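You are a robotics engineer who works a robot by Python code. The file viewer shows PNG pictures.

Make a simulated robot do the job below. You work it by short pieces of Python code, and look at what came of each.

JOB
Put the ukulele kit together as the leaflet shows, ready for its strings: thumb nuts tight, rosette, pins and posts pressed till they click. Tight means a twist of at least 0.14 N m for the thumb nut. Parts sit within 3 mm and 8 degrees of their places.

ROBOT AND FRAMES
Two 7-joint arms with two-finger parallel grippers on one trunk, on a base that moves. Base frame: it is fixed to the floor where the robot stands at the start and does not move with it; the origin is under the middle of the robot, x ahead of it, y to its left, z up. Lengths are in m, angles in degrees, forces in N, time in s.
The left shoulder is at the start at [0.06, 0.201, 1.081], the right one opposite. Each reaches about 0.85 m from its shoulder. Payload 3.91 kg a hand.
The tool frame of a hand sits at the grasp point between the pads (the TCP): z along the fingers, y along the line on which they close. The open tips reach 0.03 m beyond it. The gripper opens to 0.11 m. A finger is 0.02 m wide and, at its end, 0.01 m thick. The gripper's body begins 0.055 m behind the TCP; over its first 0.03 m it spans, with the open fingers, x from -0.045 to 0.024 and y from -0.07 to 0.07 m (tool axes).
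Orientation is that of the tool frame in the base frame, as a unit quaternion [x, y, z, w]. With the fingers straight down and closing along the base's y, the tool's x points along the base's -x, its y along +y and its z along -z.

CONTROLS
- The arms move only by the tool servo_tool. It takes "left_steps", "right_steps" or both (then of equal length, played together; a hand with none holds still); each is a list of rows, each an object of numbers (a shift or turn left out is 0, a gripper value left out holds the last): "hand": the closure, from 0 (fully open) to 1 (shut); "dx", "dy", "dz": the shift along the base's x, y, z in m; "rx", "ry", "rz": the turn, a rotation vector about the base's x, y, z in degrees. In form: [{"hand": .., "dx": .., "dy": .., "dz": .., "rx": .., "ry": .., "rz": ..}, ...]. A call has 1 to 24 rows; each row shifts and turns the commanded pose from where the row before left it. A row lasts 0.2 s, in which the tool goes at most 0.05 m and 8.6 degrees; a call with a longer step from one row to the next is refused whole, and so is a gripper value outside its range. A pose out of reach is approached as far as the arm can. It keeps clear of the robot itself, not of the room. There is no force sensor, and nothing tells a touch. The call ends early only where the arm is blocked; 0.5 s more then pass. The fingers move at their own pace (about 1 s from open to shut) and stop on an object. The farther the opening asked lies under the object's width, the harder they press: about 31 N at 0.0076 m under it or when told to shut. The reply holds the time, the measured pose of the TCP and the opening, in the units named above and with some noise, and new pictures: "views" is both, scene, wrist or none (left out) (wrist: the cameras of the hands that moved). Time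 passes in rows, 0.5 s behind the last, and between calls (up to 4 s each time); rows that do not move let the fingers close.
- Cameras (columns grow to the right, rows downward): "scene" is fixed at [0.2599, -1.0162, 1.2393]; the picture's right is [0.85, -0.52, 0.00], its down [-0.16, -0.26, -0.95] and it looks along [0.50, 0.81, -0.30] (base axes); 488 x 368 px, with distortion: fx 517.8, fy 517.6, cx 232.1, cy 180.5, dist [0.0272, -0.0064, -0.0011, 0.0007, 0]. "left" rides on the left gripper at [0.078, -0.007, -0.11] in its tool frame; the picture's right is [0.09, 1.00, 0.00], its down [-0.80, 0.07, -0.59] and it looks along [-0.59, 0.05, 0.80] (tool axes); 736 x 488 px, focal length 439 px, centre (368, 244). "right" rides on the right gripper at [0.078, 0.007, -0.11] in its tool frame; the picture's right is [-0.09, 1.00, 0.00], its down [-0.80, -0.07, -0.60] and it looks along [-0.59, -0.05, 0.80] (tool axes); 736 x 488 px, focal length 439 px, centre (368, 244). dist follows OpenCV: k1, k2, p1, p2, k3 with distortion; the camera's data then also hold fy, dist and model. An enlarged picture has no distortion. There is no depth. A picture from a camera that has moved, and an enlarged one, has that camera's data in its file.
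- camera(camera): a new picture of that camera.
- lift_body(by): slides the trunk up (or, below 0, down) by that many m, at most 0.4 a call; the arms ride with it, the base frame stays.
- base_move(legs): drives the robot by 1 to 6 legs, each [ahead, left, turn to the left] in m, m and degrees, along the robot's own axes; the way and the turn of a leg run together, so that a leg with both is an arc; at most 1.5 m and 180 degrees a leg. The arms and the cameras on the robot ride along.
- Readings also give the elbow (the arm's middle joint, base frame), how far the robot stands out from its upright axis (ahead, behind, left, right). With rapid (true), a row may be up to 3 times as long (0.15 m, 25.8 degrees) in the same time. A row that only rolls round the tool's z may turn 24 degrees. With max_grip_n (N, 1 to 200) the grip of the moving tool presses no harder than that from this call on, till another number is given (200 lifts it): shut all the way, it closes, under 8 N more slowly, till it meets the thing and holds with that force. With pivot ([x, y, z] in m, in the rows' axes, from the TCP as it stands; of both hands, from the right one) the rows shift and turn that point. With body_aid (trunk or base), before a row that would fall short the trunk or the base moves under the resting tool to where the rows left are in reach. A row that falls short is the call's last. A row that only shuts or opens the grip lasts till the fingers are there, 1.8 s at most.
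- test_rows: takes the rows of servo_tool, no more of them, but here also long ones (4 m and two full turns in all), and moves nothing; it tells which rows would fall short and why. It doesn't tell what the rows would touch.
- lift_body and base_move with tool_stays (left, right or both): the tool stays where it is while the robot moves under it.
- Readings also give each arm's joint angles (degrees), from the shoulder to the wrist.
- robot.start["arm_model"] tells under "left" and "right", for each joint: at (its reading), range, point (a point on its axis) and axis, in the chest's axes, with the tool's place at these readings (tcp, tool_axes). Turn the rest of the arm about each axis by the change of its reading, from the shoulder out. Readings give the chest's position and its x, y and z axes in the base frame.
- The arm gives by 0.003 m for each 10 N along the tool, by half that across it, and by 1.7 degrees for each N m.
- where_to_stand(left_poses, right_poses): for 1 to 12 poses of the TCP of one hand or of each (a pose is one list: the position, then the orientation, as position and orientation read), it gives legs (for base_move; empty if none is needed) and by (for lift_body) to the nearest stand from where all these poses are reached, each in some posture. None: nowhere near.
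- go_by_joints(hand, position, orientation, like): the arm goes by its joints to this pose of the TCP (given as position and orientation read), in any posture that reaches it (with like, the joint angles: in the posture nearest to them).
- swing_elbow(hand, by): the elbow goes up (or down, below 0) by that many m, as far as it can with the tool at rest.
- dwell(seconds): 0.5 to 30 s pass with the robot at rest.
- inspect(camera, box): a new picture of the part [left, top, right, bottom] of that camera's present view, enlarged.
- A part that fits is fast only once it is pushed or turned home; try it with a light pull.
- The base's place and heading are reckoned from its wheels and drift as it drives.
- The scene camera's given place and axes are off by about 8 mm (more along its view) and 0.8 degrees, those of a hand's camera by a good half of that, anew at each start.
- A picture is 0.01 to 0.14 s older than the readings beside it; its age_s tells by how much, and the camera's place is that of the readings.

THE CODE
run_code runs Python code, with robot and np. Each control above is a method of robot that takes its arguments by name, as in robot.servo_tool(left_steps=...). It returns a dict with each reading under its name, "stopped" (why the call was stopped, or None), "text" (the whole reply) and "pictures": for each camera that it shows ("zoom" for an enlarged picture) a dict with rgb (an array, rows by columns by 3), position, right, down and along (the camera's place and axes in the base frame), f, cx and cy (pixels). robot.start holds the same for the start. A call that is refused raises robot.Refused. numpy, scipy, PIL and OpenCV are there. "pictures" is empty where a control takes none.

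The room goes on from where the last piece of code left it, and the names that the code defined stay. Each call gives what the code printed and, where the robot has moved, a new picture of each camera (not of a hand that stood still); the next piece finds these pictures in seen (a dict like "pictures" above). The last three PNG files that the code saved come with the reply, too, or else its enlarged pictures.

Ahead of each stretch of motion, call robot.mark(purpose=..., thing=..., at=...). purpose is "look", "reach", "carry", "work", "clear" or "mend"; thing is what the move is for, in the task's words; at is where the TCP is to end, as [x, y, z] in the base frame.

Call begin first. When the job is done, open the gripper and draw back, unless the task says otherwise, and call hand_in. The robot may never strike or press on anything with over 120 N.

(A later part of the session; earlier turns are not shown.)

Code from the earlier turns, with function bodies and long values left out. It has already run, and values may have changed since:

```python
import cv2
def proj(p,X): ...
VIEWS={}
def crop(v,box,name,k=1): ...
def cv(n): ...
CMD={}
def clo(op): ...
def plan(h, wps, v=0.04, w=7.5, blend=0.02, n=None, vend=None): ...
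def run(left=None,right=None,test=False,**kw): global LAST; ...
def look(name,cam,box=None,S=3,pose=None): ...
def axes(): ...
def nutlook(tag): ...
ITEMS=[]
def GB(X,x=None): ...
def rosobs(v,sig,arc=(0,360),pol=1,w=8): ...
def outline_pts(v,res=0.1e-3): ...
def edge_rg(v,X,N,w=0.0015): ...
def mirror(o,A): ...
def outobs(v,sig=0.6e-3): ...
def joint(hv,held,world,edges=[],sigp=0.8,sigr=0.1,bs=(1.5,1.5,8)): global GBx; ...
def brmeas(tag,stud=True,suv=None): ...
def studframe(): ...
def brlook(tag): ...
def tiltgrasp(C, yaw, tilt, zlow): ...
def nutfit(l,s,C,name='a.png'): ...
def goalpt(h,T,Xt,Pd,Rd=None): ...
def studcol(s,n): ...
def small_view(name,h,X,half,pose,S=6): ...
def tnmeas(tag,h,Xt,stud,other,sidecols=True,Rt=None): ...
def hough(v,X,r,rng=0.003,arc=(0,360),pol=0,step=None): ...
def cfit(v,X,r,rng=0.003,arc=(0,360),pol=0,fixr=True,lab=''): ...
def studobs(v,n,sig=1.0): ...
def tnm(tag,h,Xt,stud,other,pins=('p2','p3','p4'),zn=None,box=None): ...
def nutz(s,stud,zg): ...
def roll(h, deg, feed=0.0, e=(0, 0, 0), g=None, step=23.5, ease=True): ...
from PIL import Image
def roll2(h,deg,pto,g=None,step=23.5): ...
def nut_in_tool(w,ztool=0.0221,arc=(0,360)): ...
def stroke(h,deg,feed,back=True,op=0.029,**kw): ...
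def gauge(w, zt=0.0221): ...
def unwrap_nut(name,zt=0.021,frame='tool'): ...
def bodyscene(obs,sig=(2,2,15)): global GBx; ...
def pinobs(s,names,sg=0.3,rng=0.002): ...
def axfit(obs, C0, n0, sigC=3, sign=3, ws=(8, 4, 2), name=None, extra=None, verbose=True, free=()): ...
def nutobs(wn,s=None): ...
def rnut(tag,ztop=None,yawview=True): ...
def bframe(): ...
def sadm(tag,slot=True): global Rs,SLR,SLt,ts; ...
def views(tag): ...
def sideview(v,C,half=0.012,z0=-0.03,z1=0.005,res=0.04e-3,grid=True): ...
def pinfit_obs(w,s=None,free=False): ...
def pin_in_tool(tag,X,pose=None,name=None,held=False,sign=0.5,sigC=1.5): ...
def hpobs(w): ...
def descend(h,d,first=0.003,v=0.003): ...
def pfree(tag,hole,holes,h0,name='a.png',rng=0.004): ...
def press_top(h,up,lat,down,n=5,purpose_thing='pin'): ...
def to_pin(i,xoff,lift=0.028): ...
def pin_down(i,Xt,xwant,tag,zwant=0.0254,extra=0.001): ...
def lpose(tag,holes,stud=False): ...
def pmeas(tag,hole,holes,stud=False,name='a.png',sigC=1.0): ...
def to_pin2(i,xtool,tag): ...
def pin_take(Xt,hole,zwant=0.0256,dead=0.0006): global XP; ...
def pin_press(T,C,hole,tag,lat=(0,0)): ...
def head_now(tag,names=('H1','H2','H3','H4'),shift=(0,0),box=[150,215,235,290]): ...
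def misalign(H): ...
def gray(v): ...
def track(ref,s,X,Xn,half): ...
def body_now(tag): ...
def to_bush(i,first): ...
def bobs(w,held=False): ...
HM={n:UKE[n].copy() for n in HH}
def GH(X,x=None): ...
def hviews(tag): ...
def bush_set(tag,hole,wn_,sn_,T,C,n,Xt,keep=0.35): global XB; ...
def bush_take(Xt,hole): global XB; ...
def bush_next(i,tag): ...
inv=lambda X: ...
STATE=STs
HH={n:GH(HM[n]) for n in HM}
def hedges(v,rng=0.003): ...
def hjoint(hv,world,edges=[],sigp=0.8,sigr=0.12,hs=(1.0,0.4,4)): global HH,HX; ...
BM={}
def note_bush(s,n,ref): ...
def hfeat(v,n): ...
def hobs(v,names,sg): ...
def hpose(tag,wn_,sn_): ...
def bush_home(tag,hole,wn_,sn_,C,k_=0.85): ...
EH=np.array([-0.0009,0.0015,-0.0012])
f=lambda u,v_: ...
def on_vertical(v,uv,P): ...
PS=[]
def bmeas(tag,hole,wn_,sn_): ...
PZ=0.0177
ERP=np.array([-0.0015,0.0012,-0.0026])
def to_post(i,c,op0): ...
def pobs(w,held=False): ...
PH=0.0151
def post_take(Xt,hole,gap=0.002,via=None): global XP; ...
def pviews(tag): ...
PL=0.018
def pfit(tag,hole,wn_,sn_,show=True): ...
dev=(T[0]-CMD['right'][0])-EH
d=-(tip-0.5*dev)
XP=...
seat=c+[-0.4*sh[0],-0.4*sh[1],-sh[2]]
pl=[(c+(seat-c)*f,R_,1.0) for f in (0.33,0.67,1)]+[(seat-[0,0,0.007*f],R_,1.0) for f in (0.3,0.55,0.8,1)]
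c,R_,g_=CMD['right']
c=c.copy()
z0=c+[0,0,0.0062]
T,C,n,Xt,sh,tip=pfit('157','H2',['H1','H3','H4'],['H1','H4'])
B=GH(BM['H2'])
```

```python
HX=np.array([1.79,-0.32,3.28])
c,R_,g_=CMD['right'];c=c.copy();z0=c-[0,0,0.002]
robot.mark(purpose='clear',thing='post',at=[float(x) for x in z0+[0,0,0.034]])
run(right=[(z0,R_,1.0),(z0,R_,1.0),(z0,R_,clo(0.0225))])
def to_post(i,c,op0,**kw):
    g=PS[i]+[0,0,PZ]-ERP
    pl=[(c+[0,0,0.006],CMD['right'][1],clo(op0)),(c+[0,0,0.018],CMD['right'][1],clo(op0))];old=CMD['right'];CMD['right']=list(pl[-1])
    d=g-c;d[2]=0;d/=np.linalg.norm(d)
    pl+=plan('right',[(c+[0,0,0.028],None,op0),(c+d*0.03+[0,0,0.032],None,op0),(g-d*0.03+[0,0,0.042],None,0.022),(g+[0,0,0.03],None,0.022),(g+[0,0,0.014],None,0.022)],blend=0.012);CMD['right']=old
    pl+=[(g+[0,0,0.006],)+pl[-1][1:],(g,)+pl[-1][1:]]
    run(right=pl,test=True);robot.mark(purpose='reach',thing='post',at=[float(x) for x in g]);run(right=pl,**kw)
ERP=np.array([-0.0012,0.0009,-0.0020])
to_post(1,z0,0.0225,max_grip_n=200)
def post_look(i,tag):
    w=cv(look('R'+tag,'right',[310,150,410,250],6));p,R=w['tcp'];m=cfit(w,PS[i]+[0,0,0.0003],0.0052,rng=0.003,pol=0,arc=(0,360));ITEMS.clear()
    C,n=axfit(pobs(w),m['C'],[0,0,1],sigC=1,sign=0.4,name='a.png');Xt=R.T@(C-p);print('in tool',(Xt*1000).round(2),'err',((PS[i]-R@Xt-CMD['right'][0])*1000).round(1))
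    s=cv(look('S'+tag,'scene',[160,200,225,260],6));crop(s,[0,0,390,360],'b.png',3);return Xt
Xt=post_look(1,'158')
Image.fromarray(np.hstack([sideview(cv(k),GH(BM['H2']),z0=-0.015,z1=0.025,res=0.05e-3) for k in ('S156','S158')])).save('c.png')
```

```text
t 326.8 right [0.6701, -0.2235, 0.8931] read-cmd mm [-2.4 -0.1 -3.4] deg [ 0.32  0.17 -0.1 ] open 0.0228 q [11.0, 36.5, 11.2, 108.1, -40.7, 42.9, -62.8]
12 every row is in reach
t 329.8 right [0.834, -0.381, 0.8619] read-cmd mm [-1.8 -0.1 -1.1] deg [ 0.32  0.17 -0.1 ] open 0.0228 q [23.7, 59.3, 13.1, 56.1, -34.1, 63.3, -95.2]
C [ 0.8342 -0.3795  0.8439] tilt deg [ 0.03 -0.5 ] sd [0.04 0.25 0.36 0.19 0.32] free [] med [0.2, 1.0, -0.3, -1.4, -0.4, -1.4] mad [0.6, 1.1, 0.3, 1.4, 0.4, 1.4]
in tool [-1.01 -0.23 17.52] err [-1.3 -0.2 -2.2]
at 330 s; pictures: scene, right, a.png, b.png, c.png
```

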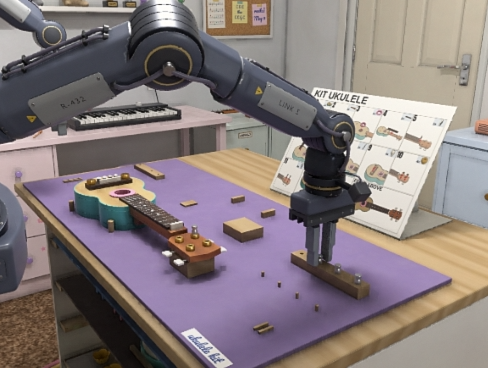

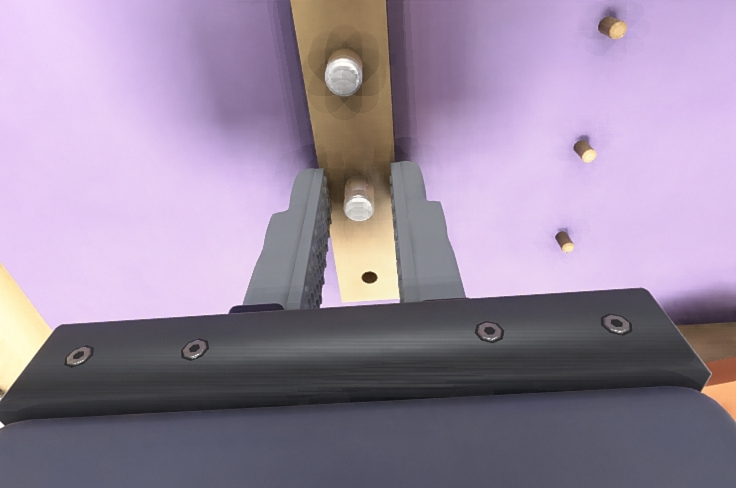

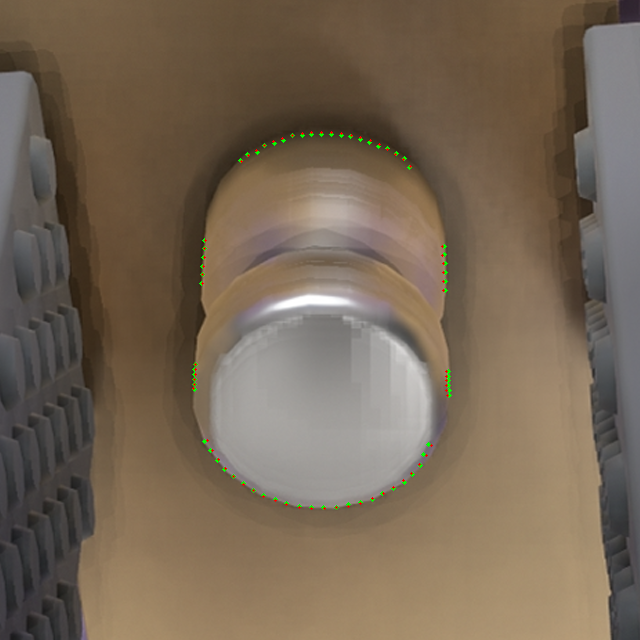

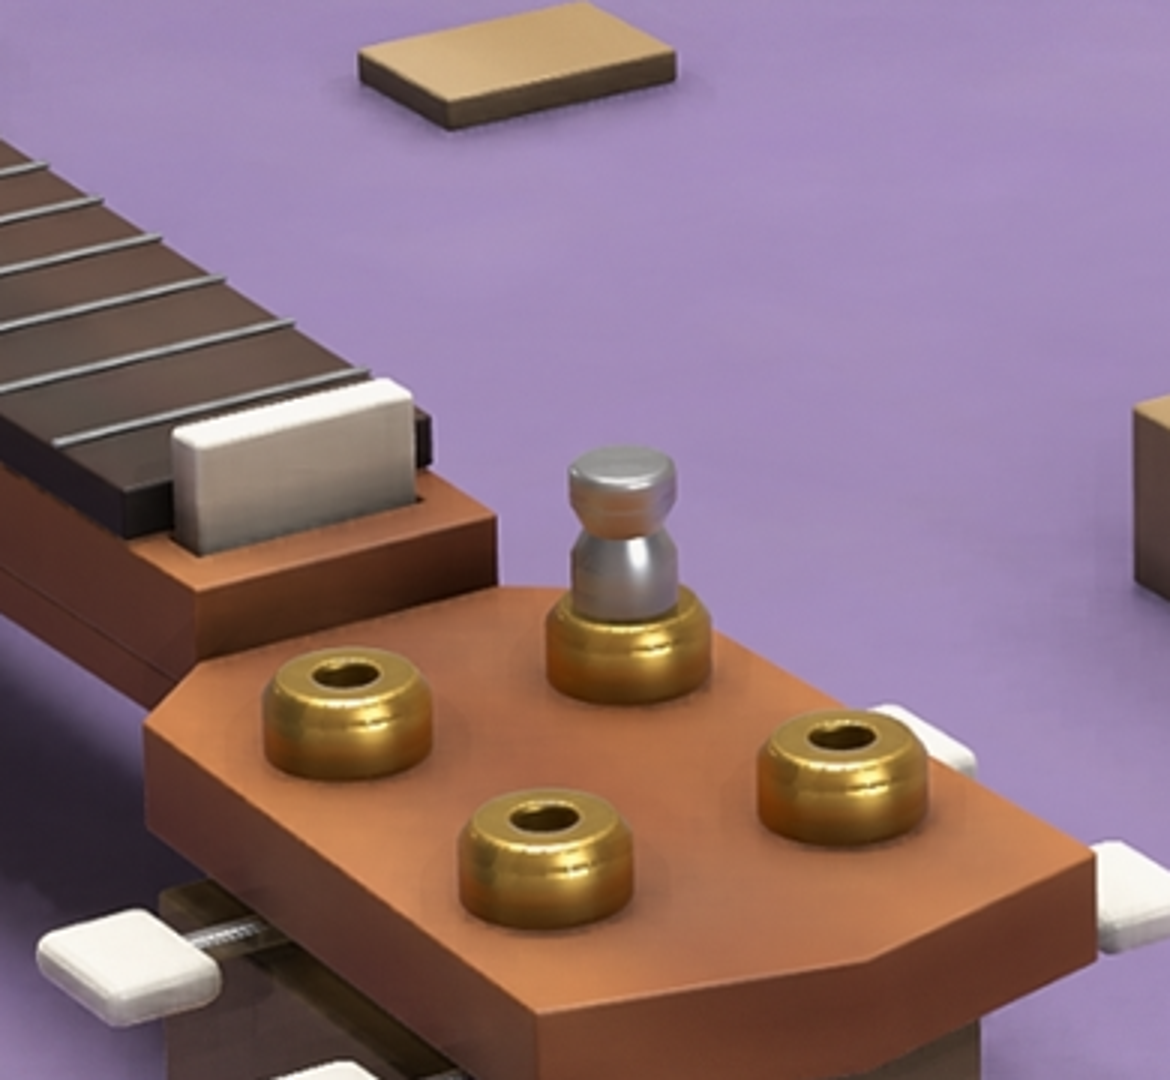

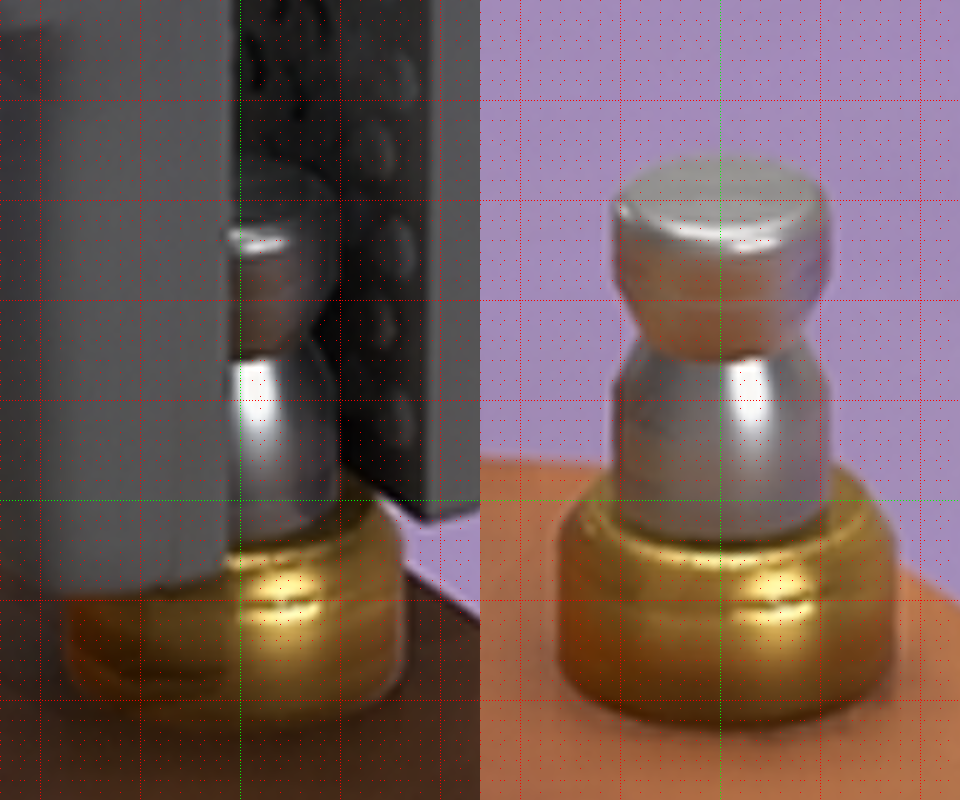

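```python
def hscene(tag,names):
    global HX,HH
    s=cv('S'+tag);ob=hobs(s,names,0.25);ITEMS.clear();b0=HX.copy()
    from scipy.optimize import least_squares
    f=lambda x:np.r_[np.concatenate([(proj(s,GH(X,b0+x))-uv)/sg for _,X,uv,sg in ob]),x/np.array([1.5,0.3,4])]
    r=least_squares(f,np.zeros(3),loss='soft_l1');HX=b0+r.x;HH={n:GH(HM[n]) for n in HM};print('head',HX.round(2),r.fun.round(1))
hscene('158',['H1','H3','H4']);body_now('158');misalign(HH)
STATE['H2']='post';PTOP=0.0151;PRAD=0.0051
EH=np.array([-0.0011,0.0019,-0.0016])
post_take(Xt*[0.7,1,1],'H1',gap=0.003)
pviews('159');T,C,n,Xt,sh,tip=pfit('159','H1',['H3','H4'],['H1','H3','H4'])
```

```text
head [ 2.44 -0.52  4.04] [-0.2 -0.1 -0.4  0.1  0.6 -0.3  0.4 -0.7  0.2]
body [ 1.76  0.5  -0.81] sd [0.04 0.09 0.74] [-0.1 -0.3 -0.8  0.5 -1.4 -0.5  1.4  0.5  0.9 -0. ]
[1.0, 0.99, 0.99, 1.0, 1.0]
head minus body line mm {'H1': [0.9, -1.1], 'H2': [0.9, -0.9], 'H3': [1.1, -1.1], 'H4': [1.1, -0.9]}
t 330.5 right [0.8335, -0.3819, 0.8619] read-cmd mm [-2.3 -1.  -1.1] deg [ 0.24  0.25 -0.1 ] open 0.0098 q [23.7, 59.4, 13.1, 56.0, -34.1, 63.3, -95.2]
13 every row is in reach
t 333.4 right [0.638, -0.2224, 0.9156] read-cmd mm [-1.9  3.4 -2.8] deg [ 0.24  0.25 -0.1 ] open 0.0098 q [12.2, 30.3, 13.1, 114.8, -40.5, 43.0, -61.7]
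tcp-cmd [-1.93  3.06 -3.04] corr [ 0.51  0.39 -0.55  0.54  0.62 -0.38] head [ 2.45 -0.5   4.26] res [-0.9, 0.2, -2.3, 0.3, -0.2, 0.1, -0.3, 0.3, 0.5, -0.2] edges 21 0.3
C [ 0.6378 -0.2222  0.8991] tilt deg [0.67 0.03] sd [0.04 0.1  0.14 0.15 0.18] free [] med [-0.1, -0.1, -0.3, 0.0, -0.2, 0.0, 0.0, 0.1, 0.1] mad [0.4, 0.3, 0.3, 0.3, 0.3, 0.1, 0.4, 0.3, 0.1]
tool [-0.45  0.04 16.27] shoulder-bush [-1.12  0.95 20.81] tip [-1.33  0.94  2.81] fingertips over bushing 21.47
at 333 s; pictures: scene, right, b.png, a.png, c.png
```

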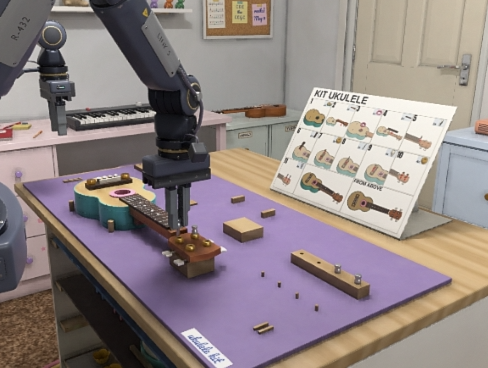

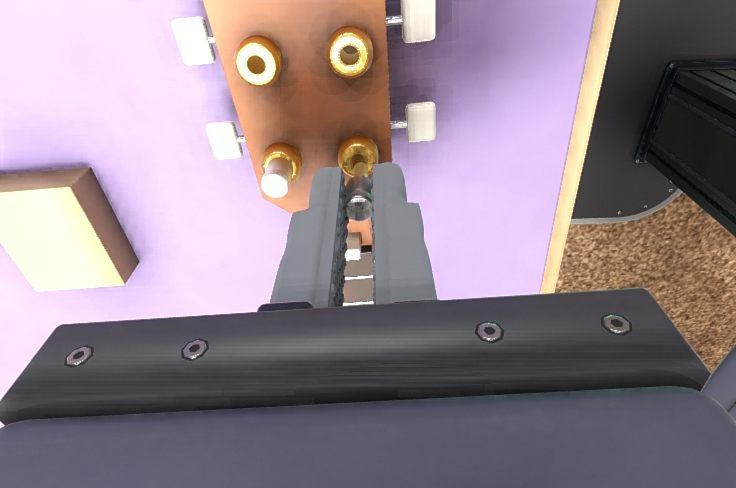

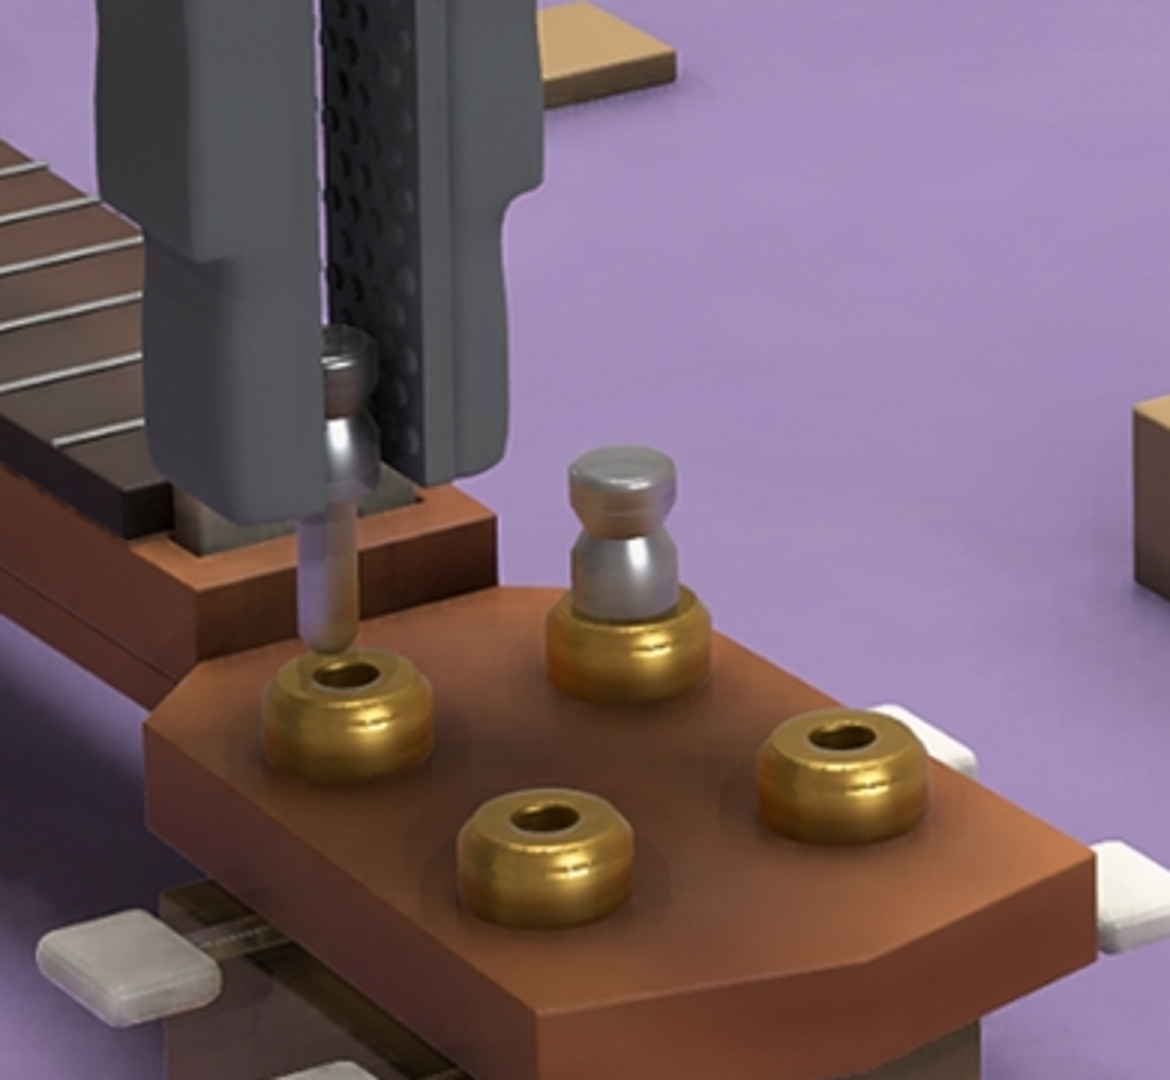

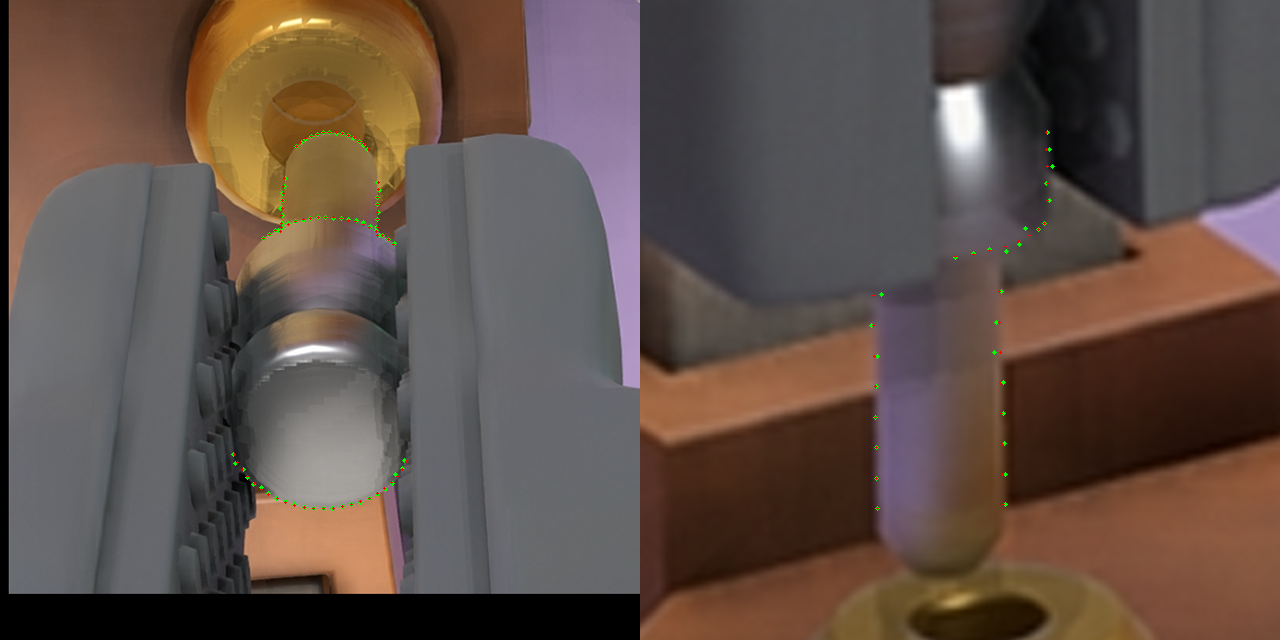

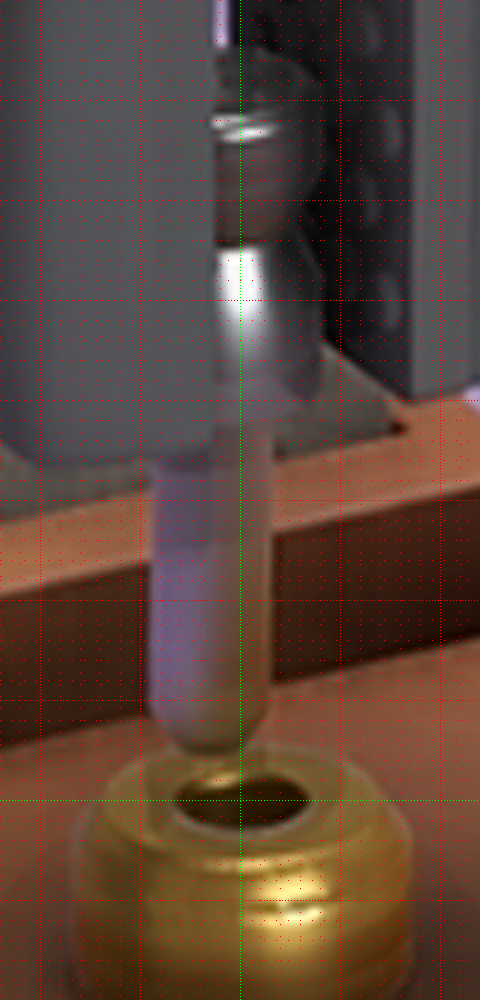

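```python
def post_in(tag,hole,wn_,sn_,d):
    pl=descend('right',d,first=0.002,v=0.0035)
    robot.mark(purpose='carry',thing='post',at=[float(x) for x in pl[-1][0]]);run(right=pl)
    pviews(tag);return pfit(tag,hole,wn_,sn_)
XP=Xt
T,C,n,Xt,sh,tip=post_in('160','H1',['H3','H4'],['H3','H4'],np.array([0.00055,-0.0004,-0.012]))
```

```text
t 334.8 right [0.6387, -0.2244, 0.905] read-cmd mm [-1.7  1.8 -1.4] deg [ 0.24  0.25 -0.1 ] open 0.0098 q [12.2, 31.9, 12.2, 114.8, -41.8, 41.4, -60.9]
tcp-cmd [-1.42  2.72 -1.61] corr [ 0.21  1.05 -0.56  0.69  0.92 -0.61] head [ 2.42 -0.51  4.68] res [-1.1, 0.3, -2.4, 0.4, -0.2, 0.4, 0.2, -0.1] edges 19 0.24
C [ 0.6389 -0.2226  0.8882] tilt deg [0.27 0.59] sd [0.06 0.13 0.17 0.32 0.3 ] free [] med [0.0, 0.1, -0.9, -0.4, -0.1, 0.5] mad [0.3, 0.3, 0.9, 0.4, 0.1, 0.5]
tool [-0.75  0.05 16.63] shoulder-bush [0.07 0.38 9.89] tip [-0.01  0.2  -8.11] fingertips over bushing 10.91
at 335 s; pictures: scene, right, b.png, a.png, c.png
```

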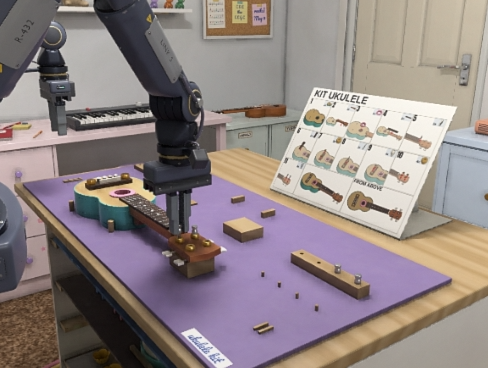

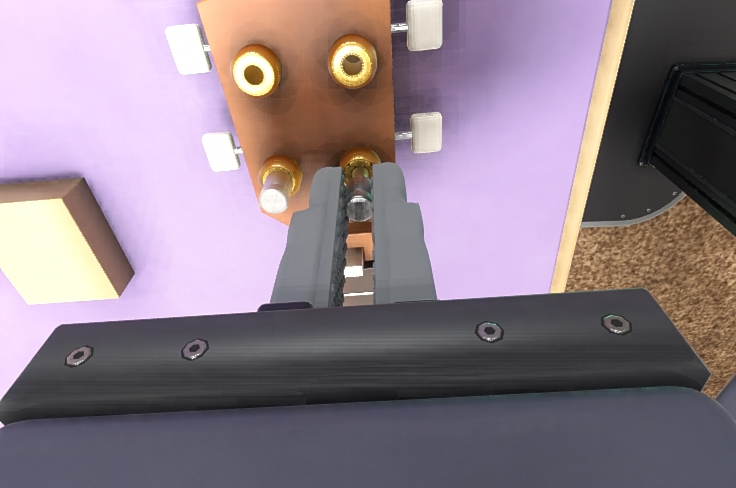

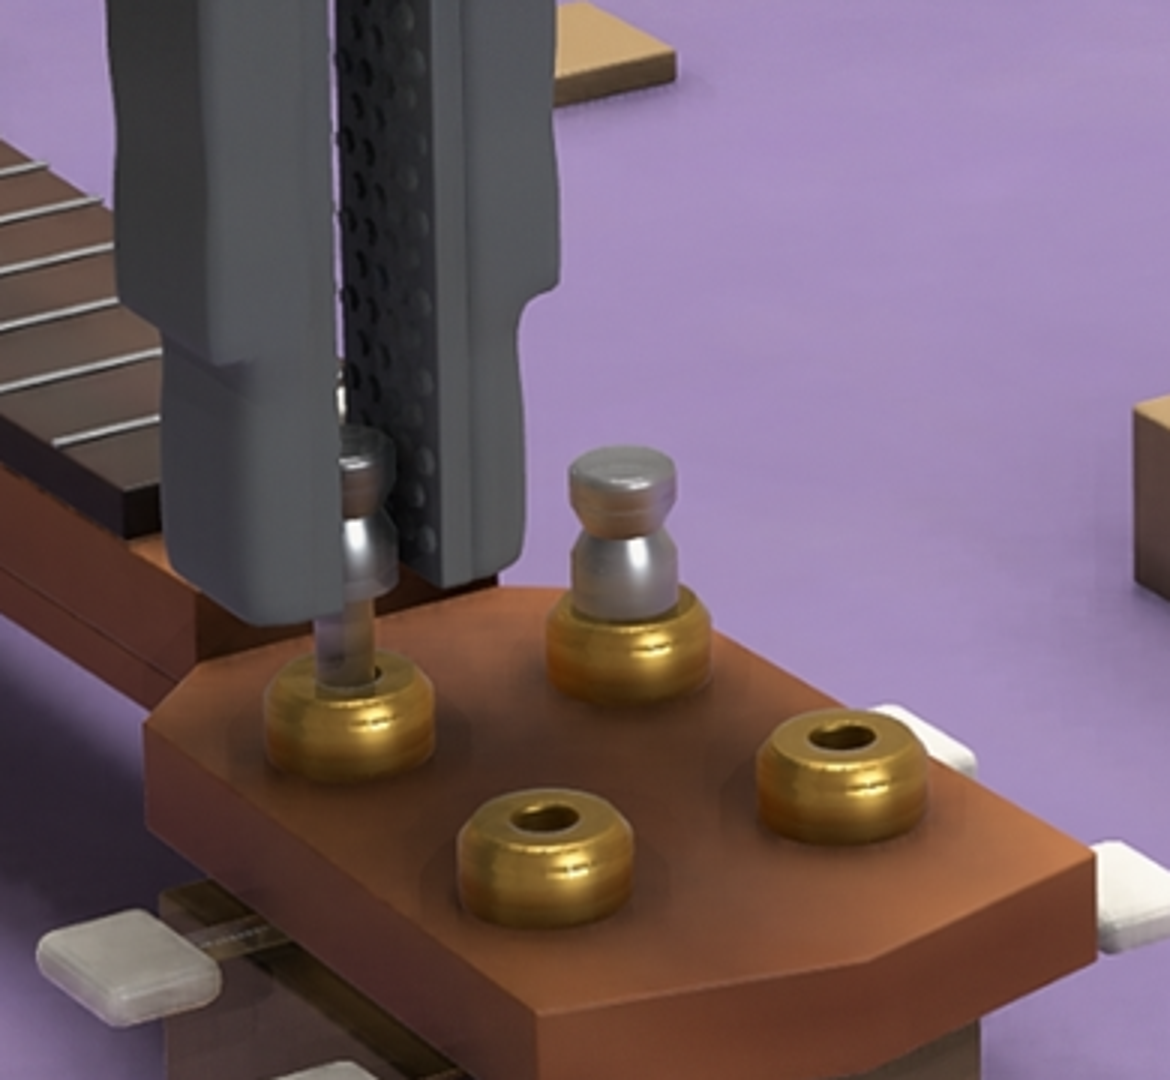

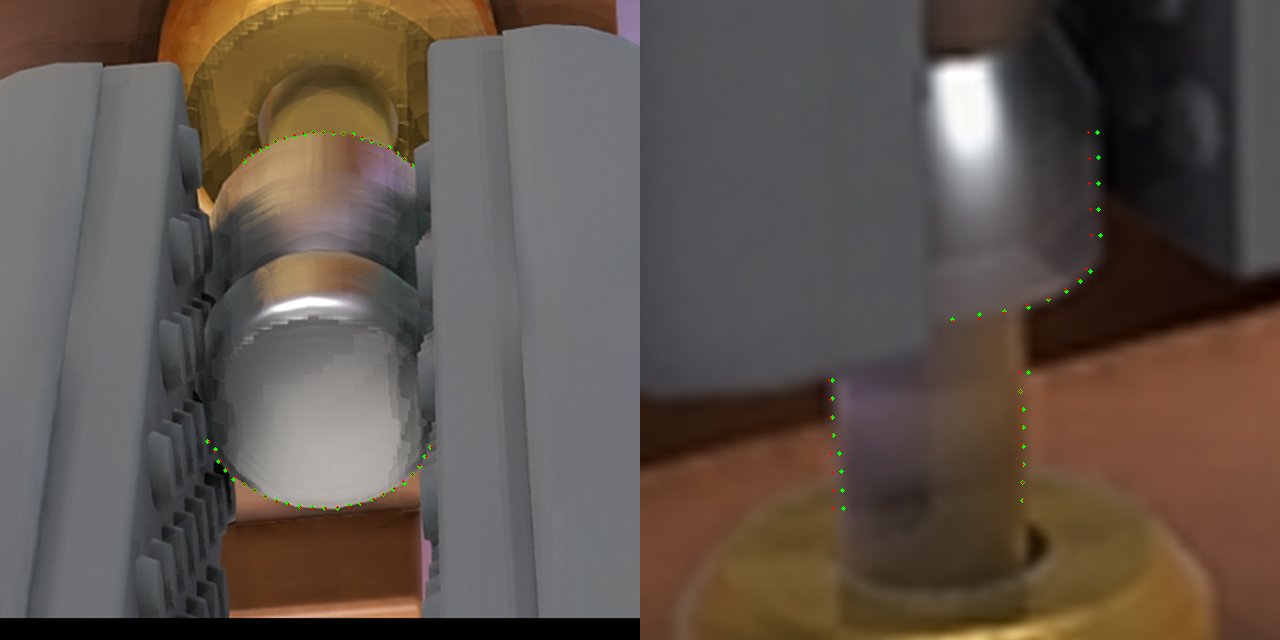

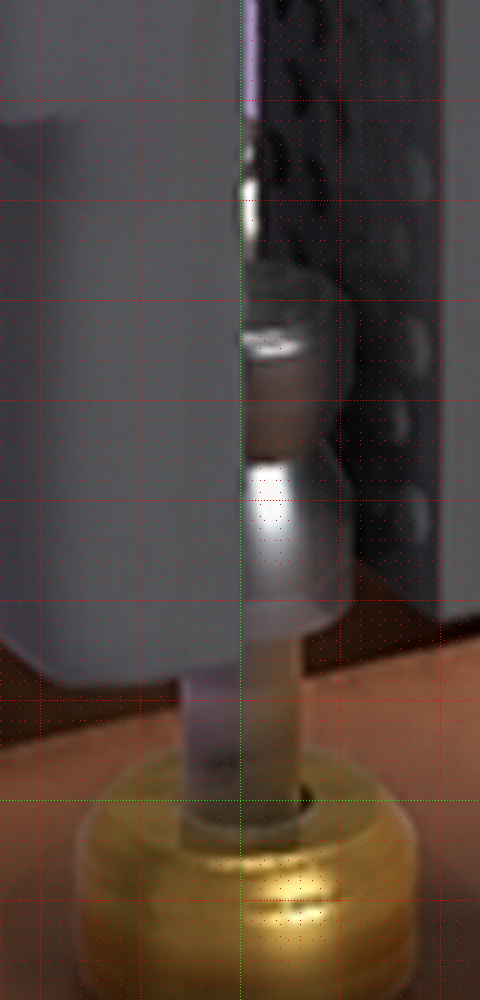

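```python
def post_press(tag,hole,wn_,sn_,sh):
    global HX
    c,R_,g_=CMD['right'];c=c.copy();seat=c+[-0.4*sh[0],-0.4*sh[1],-sh[2]]
    pl=[(c+(seat-c)*f,R_,1.0) for f in (0.33,0.67,1)]+[(seat-[0,0,0.0072*f],R_,1.0) for f in (0.3,0.55,0.8,1)]
    robot.mark(purpose='work',thing='post',at=[float(x) for x in seat]);run(right=pl)
    pviews(tag);out=pfit(tag,hole,wn_,sn_,show=False)
    Image.fromarray(np.hstack([sideview(cv('S158'),GH(BM['H2'],[2.44,-0.52,4.04]),z0=-0.015,z1=0.025,res=0.05e-3),sideview(cv('S'+tag),GH(BM[hole]),z0=-0.015,z1=0.025,res=0.05e-3)])).save('c.png')
    Image.fromarray(VIEWS['R'+tag+'n']['rgb']).save('a.png')
    return out
T,C,n,Xt,sh,tip=post_press('161','H1',['H3','H4'],['H3','H4'],sh)
```

```text
t 336.7 right [0.6383, -0.2258, 0.8945] read-cmd mm [-2.1  0.5  5.2] deg [ 0.16  0.17 -0.1 ] open 0.0098 q [12.2, 33.7, 11.2, 114.7, -43.2, 39.7, -60.1]
tcp-cmd [-1.61  1.65  4.37] corr [ 0.03  0.83 -0.65  0.37  1.04  0.41] head [ 2.   -0.75  4.4 ] res [-1.6, 0.2, -3.0, 0.5, -0.0, 0.1, 0.0, -0.4] edges 18 0.24
C [ 0.6388 -0.2226  0.8774] tilt deg [1.28 6.61] sd [0.07 0.16 0.2  0.54 0.44] free [] med [-0.2, -0.8, -1.0, -1.0] mad [0.2, 0.9, 1.0, 1.0]
tool [-1.99 -0.12 16.26] shoulder-bush [ 0.13 -0.96 -0.76] tip [ -0.27  -3.03 -18.63] fingertips over bushing -0.21
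at 337 s; pictures: scene, right, b.png, c.png, a.png
```

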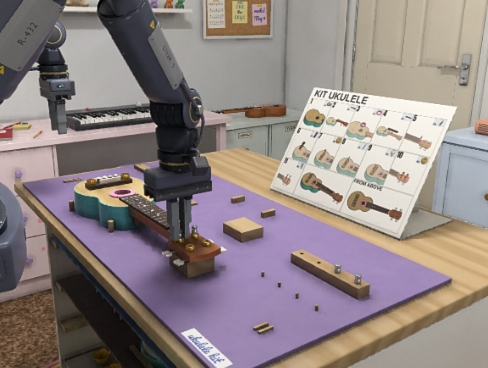

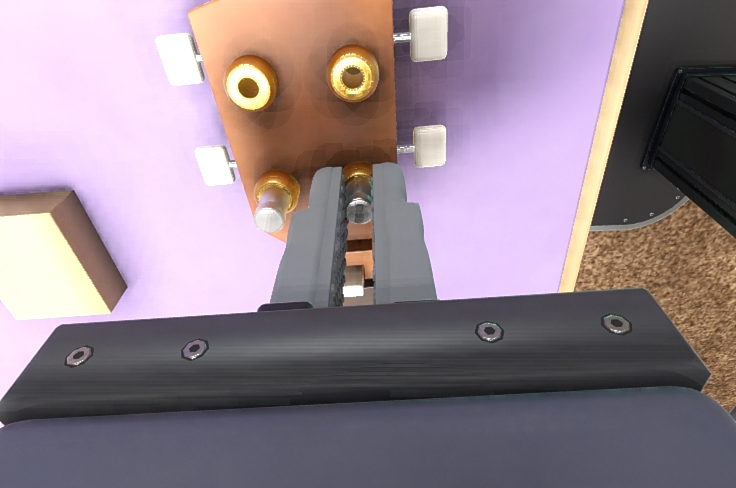

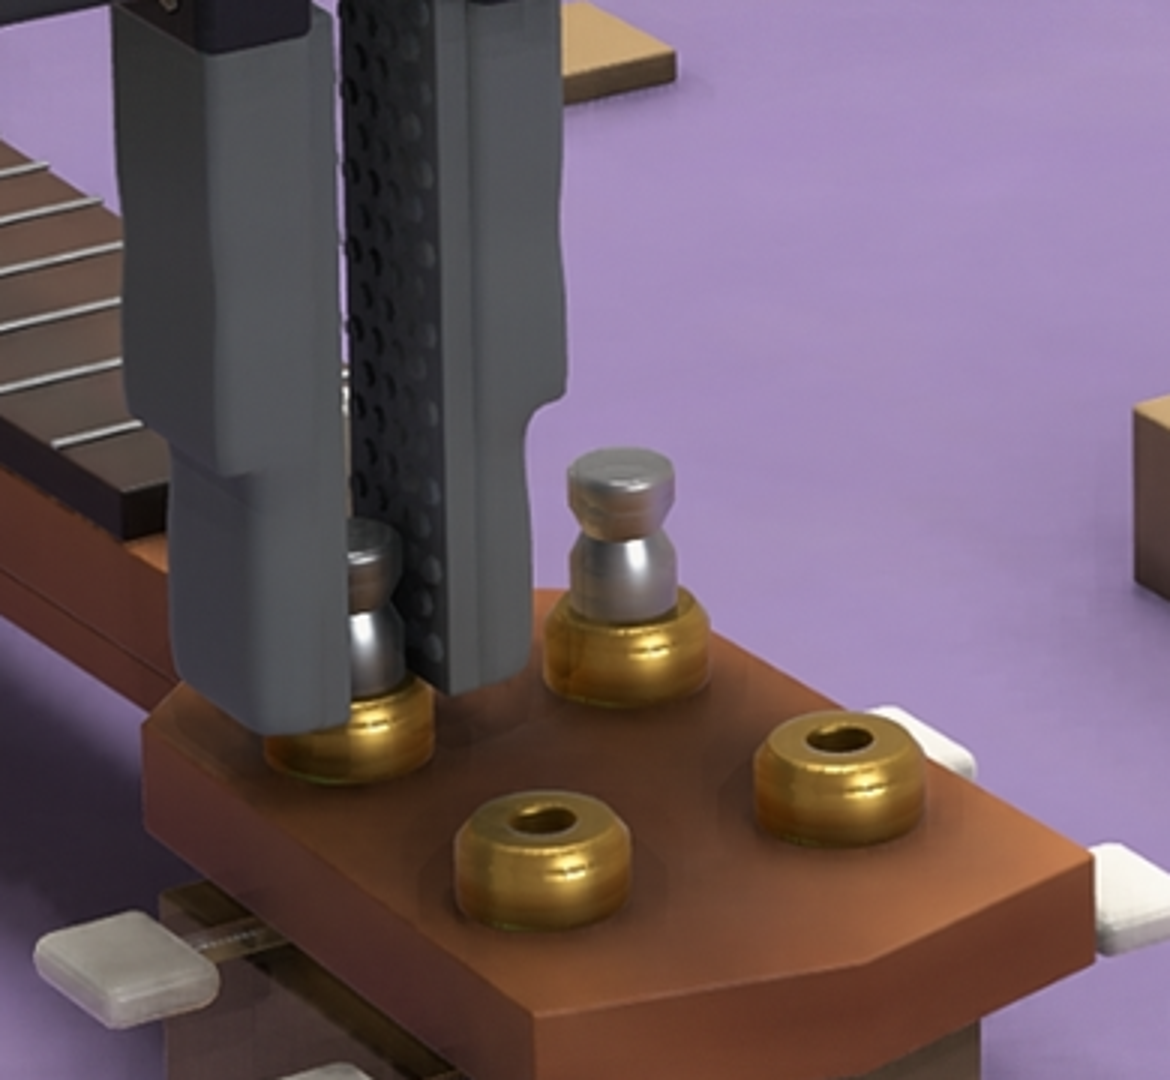

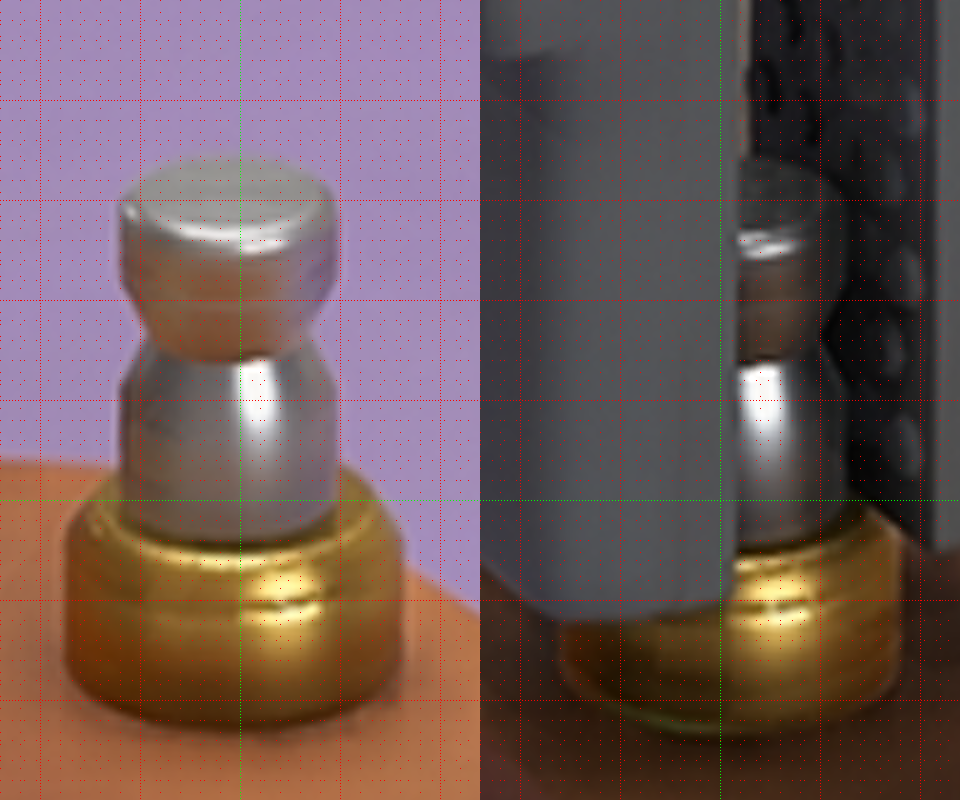

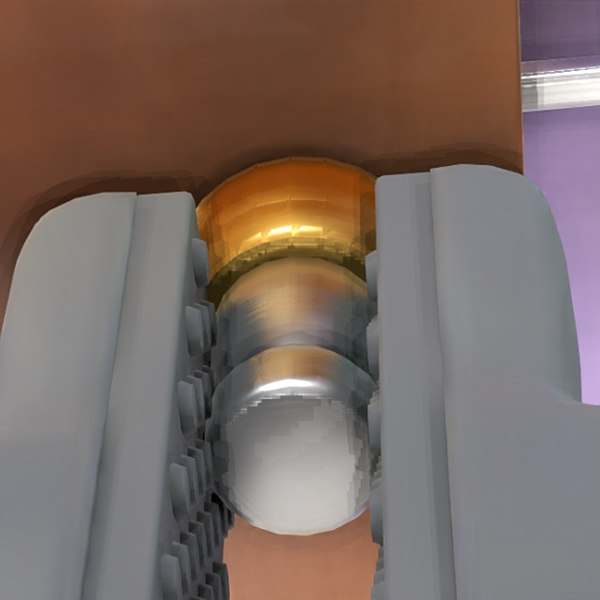

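```python
def post_pull(tag,hole,ref,T,lat=(0,0)):
    c,R_,g_=CMD['right'];c=c.copy();z0=c+[lat[0],lat[1],(T[0][2]-c[2])-EH[2]]
    robot.mark(purpose='work',thing='post',at=[float(x) for x in z0+[0,0,0.002]])
    run(right=[((c+z0)/2,R_,1.0),(z0,R_,1.0)])
    run(right=[(z0+[0,0,0.001],R_,1.0),(z0+[0,0,0.002],R_,1.0)],max_grip_n=3)
    pviews(tag);B=GH(BM[hole]);Image.fromarray(np.hstack([sideview(cv(k),B,z0=-0.015,z1=0.025,res=0.05e-3) for k in ('S'+ref,'S'+tag)])).save('c.png');return z0
z0=post_pull('162','H1','161',T,lat=(0,0.0003))
```

```text
t 337.3 right [0.6388, -0.2257, 0.8945] read-cmd mm [-1.6  0.3 -0.8] deg [ 0.32  0.17 -0.1 ] open 0.0098 q [12.2, 33.4, 11.2, 114.9, -43.1, 39.7, -60.1]
t 338.5 right [0.6389, -0.2262, 0.8968] read-cmd mm [-1.5 -0.2 -0.5] deg [ 0.31  0.49 -0.1 ] open 0.0104 q [12.3, 33.2, 11.4, 114.9, -42.7, 40.1, -60.4]
at 339 s; pictures: scene, b.png, c.png
```

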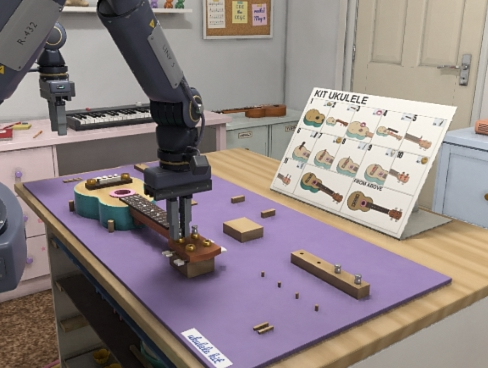

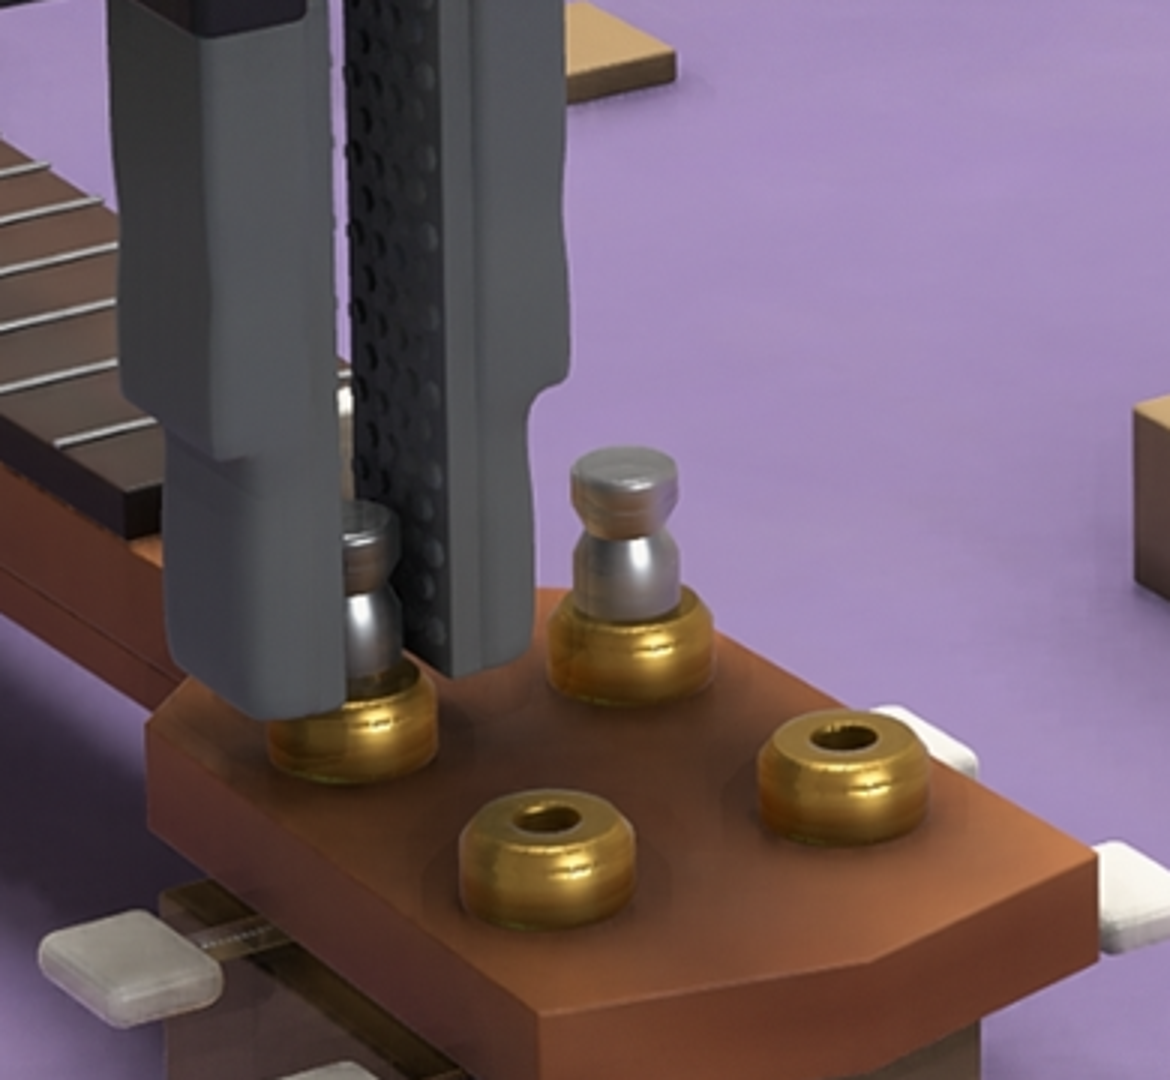

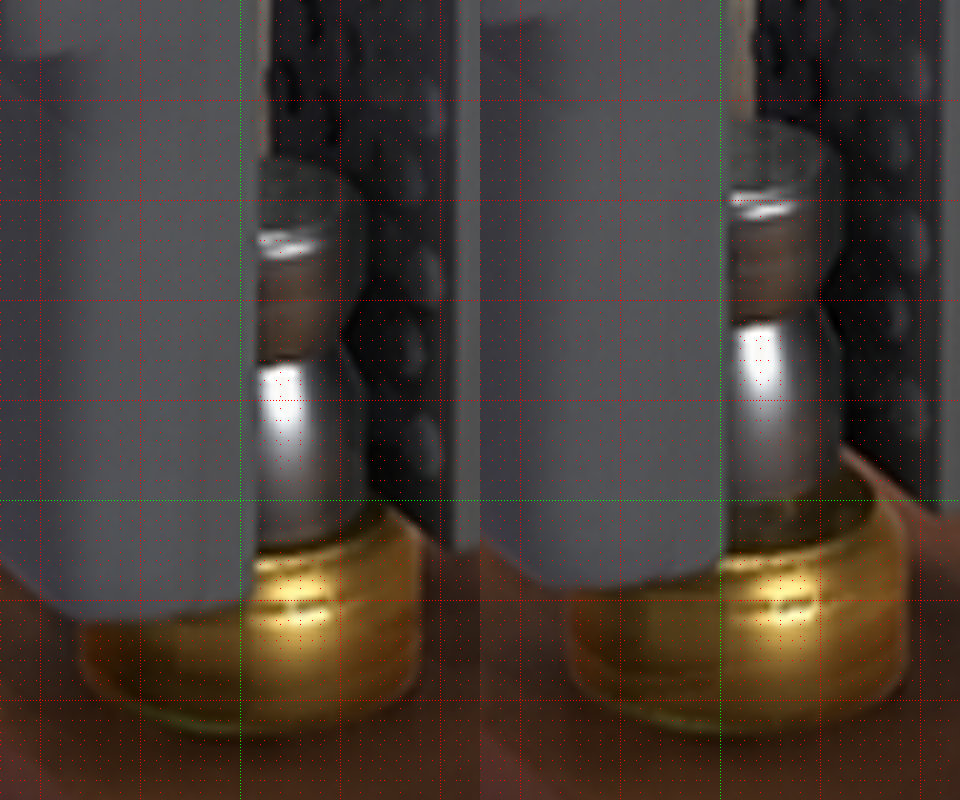

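```python
def shift(a,b,box):
    x0,y0,x1,y1=box;A=VIEWS[a]['rgb'].astype(np.float32);B_=VIEWS[b]['rgb'].astype(np.float32)
    f=lambda I:cv2.GaussianBlur(np.log((I[...,2]+8)/(I[...,0]+8)),(0,0),1.0)
    A=f(A);B_=f(B_);t=A[y0:y1,x0:x1];r=cv2.matchTemplate(B_[y0-8:y1+8,x0-8:x1+8] if y1+8<=360 and x1+8<=390 else np.pad(B_,((0,8),(0,8)),'edge')[y0-8:y1+8,x0-8:x1+8],t,cv2.TM_CCOEFF_NORMED)
    j,i=np.unravel_index(r.argmax(),r.shape);q=lambda a,b,c:(a-c)/(2*(a-2*b+c))
    return np.array([i-8+q(*r[j,i-1:i+2]),j-8+q(*r[j-1:j+2,i])]).round(2) if 0<i<16 and 0<j<16 else None
s=cv('S158');print('px per mm',s['f']/np.linalg.norm(GH(HM['H1'])-s['position'])/1000)
for k in ['S154','S155','S156','S157','S159','S160','S161','S162']:
    print(k,[shift('S158',k,b) for b in ([9,295,80,345],[335,270,380,325],[40,225,75,285])])
print({n:((BM[n]-HM[n])*1000).round(2) for n in BM})
print([np.linalg.norm(HM[a]-HM[b]).round(5) for a,b in (('H1','H2'),('H3','H4'),('H1','H3'),('H2','H4'),('H1','H4'),('H2','H3'))])
Image.fromarray(np.hstack([VIEWS[k]['rgb'] for k in ('R155n','R156n','R157n')])).save('a.png')
Image.fromarray(np.hstack([VIEWS[k]['rgb'] for k in ('R160n','R161n','R162n')])).save('b.png')
Image.fromarray(VIEWS['R162']['rgb']).save('c.png')
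```

```text
px per mm 3.272954873838997
S154 [array([-1.41,  0.26]), array([-3.21,  0.78]), array([-3.09, -0.06])]
S155 [array([-1.5 ,  0.28]), array([-3.23,  0.78]), array([-3.07, -0.08])]
S156 [array([-1.21,  0.07]), array([-2.86,  0.82]), array([-2.7 , -0.81])]
S157 [array([ 0.88, -2.59]), array([-0.94, -7.47]), array([-1.2 , -5.09])]
S159 [array([0.16, 0.41]), array([0.03, 0.06]), array([-0.02, -0.01])]
S160 [array([0.2 , 0.43]), array([0.02, 0.06]), array([-0.07,  0.15])]
S161 [array([-0.01,  1.16]), array([-0.54,  0.71]), array([-1.32,  4.31])]
S162 [array([0.4 , 0.58]), array([0.62, 0.34]), array([0.08, 2.5 ])]
{'H1': array([0.57, 0.31, 7.9 ]), 'H2': array([0.87, 0.2 , 7.9 ]), 'H4': array([0.3 , 0.87, 7.9 ]), 'H3': array([-0.81,  0.77,  7.9 ])}
[np.float64(0.03299), np.float64(0.03301), np.float64(0.04196), np.float64(0.04196), np.float64(0.05342), np.float64(0.05334)]
at 339 s; pictures: a.png, b.png, c.png
```

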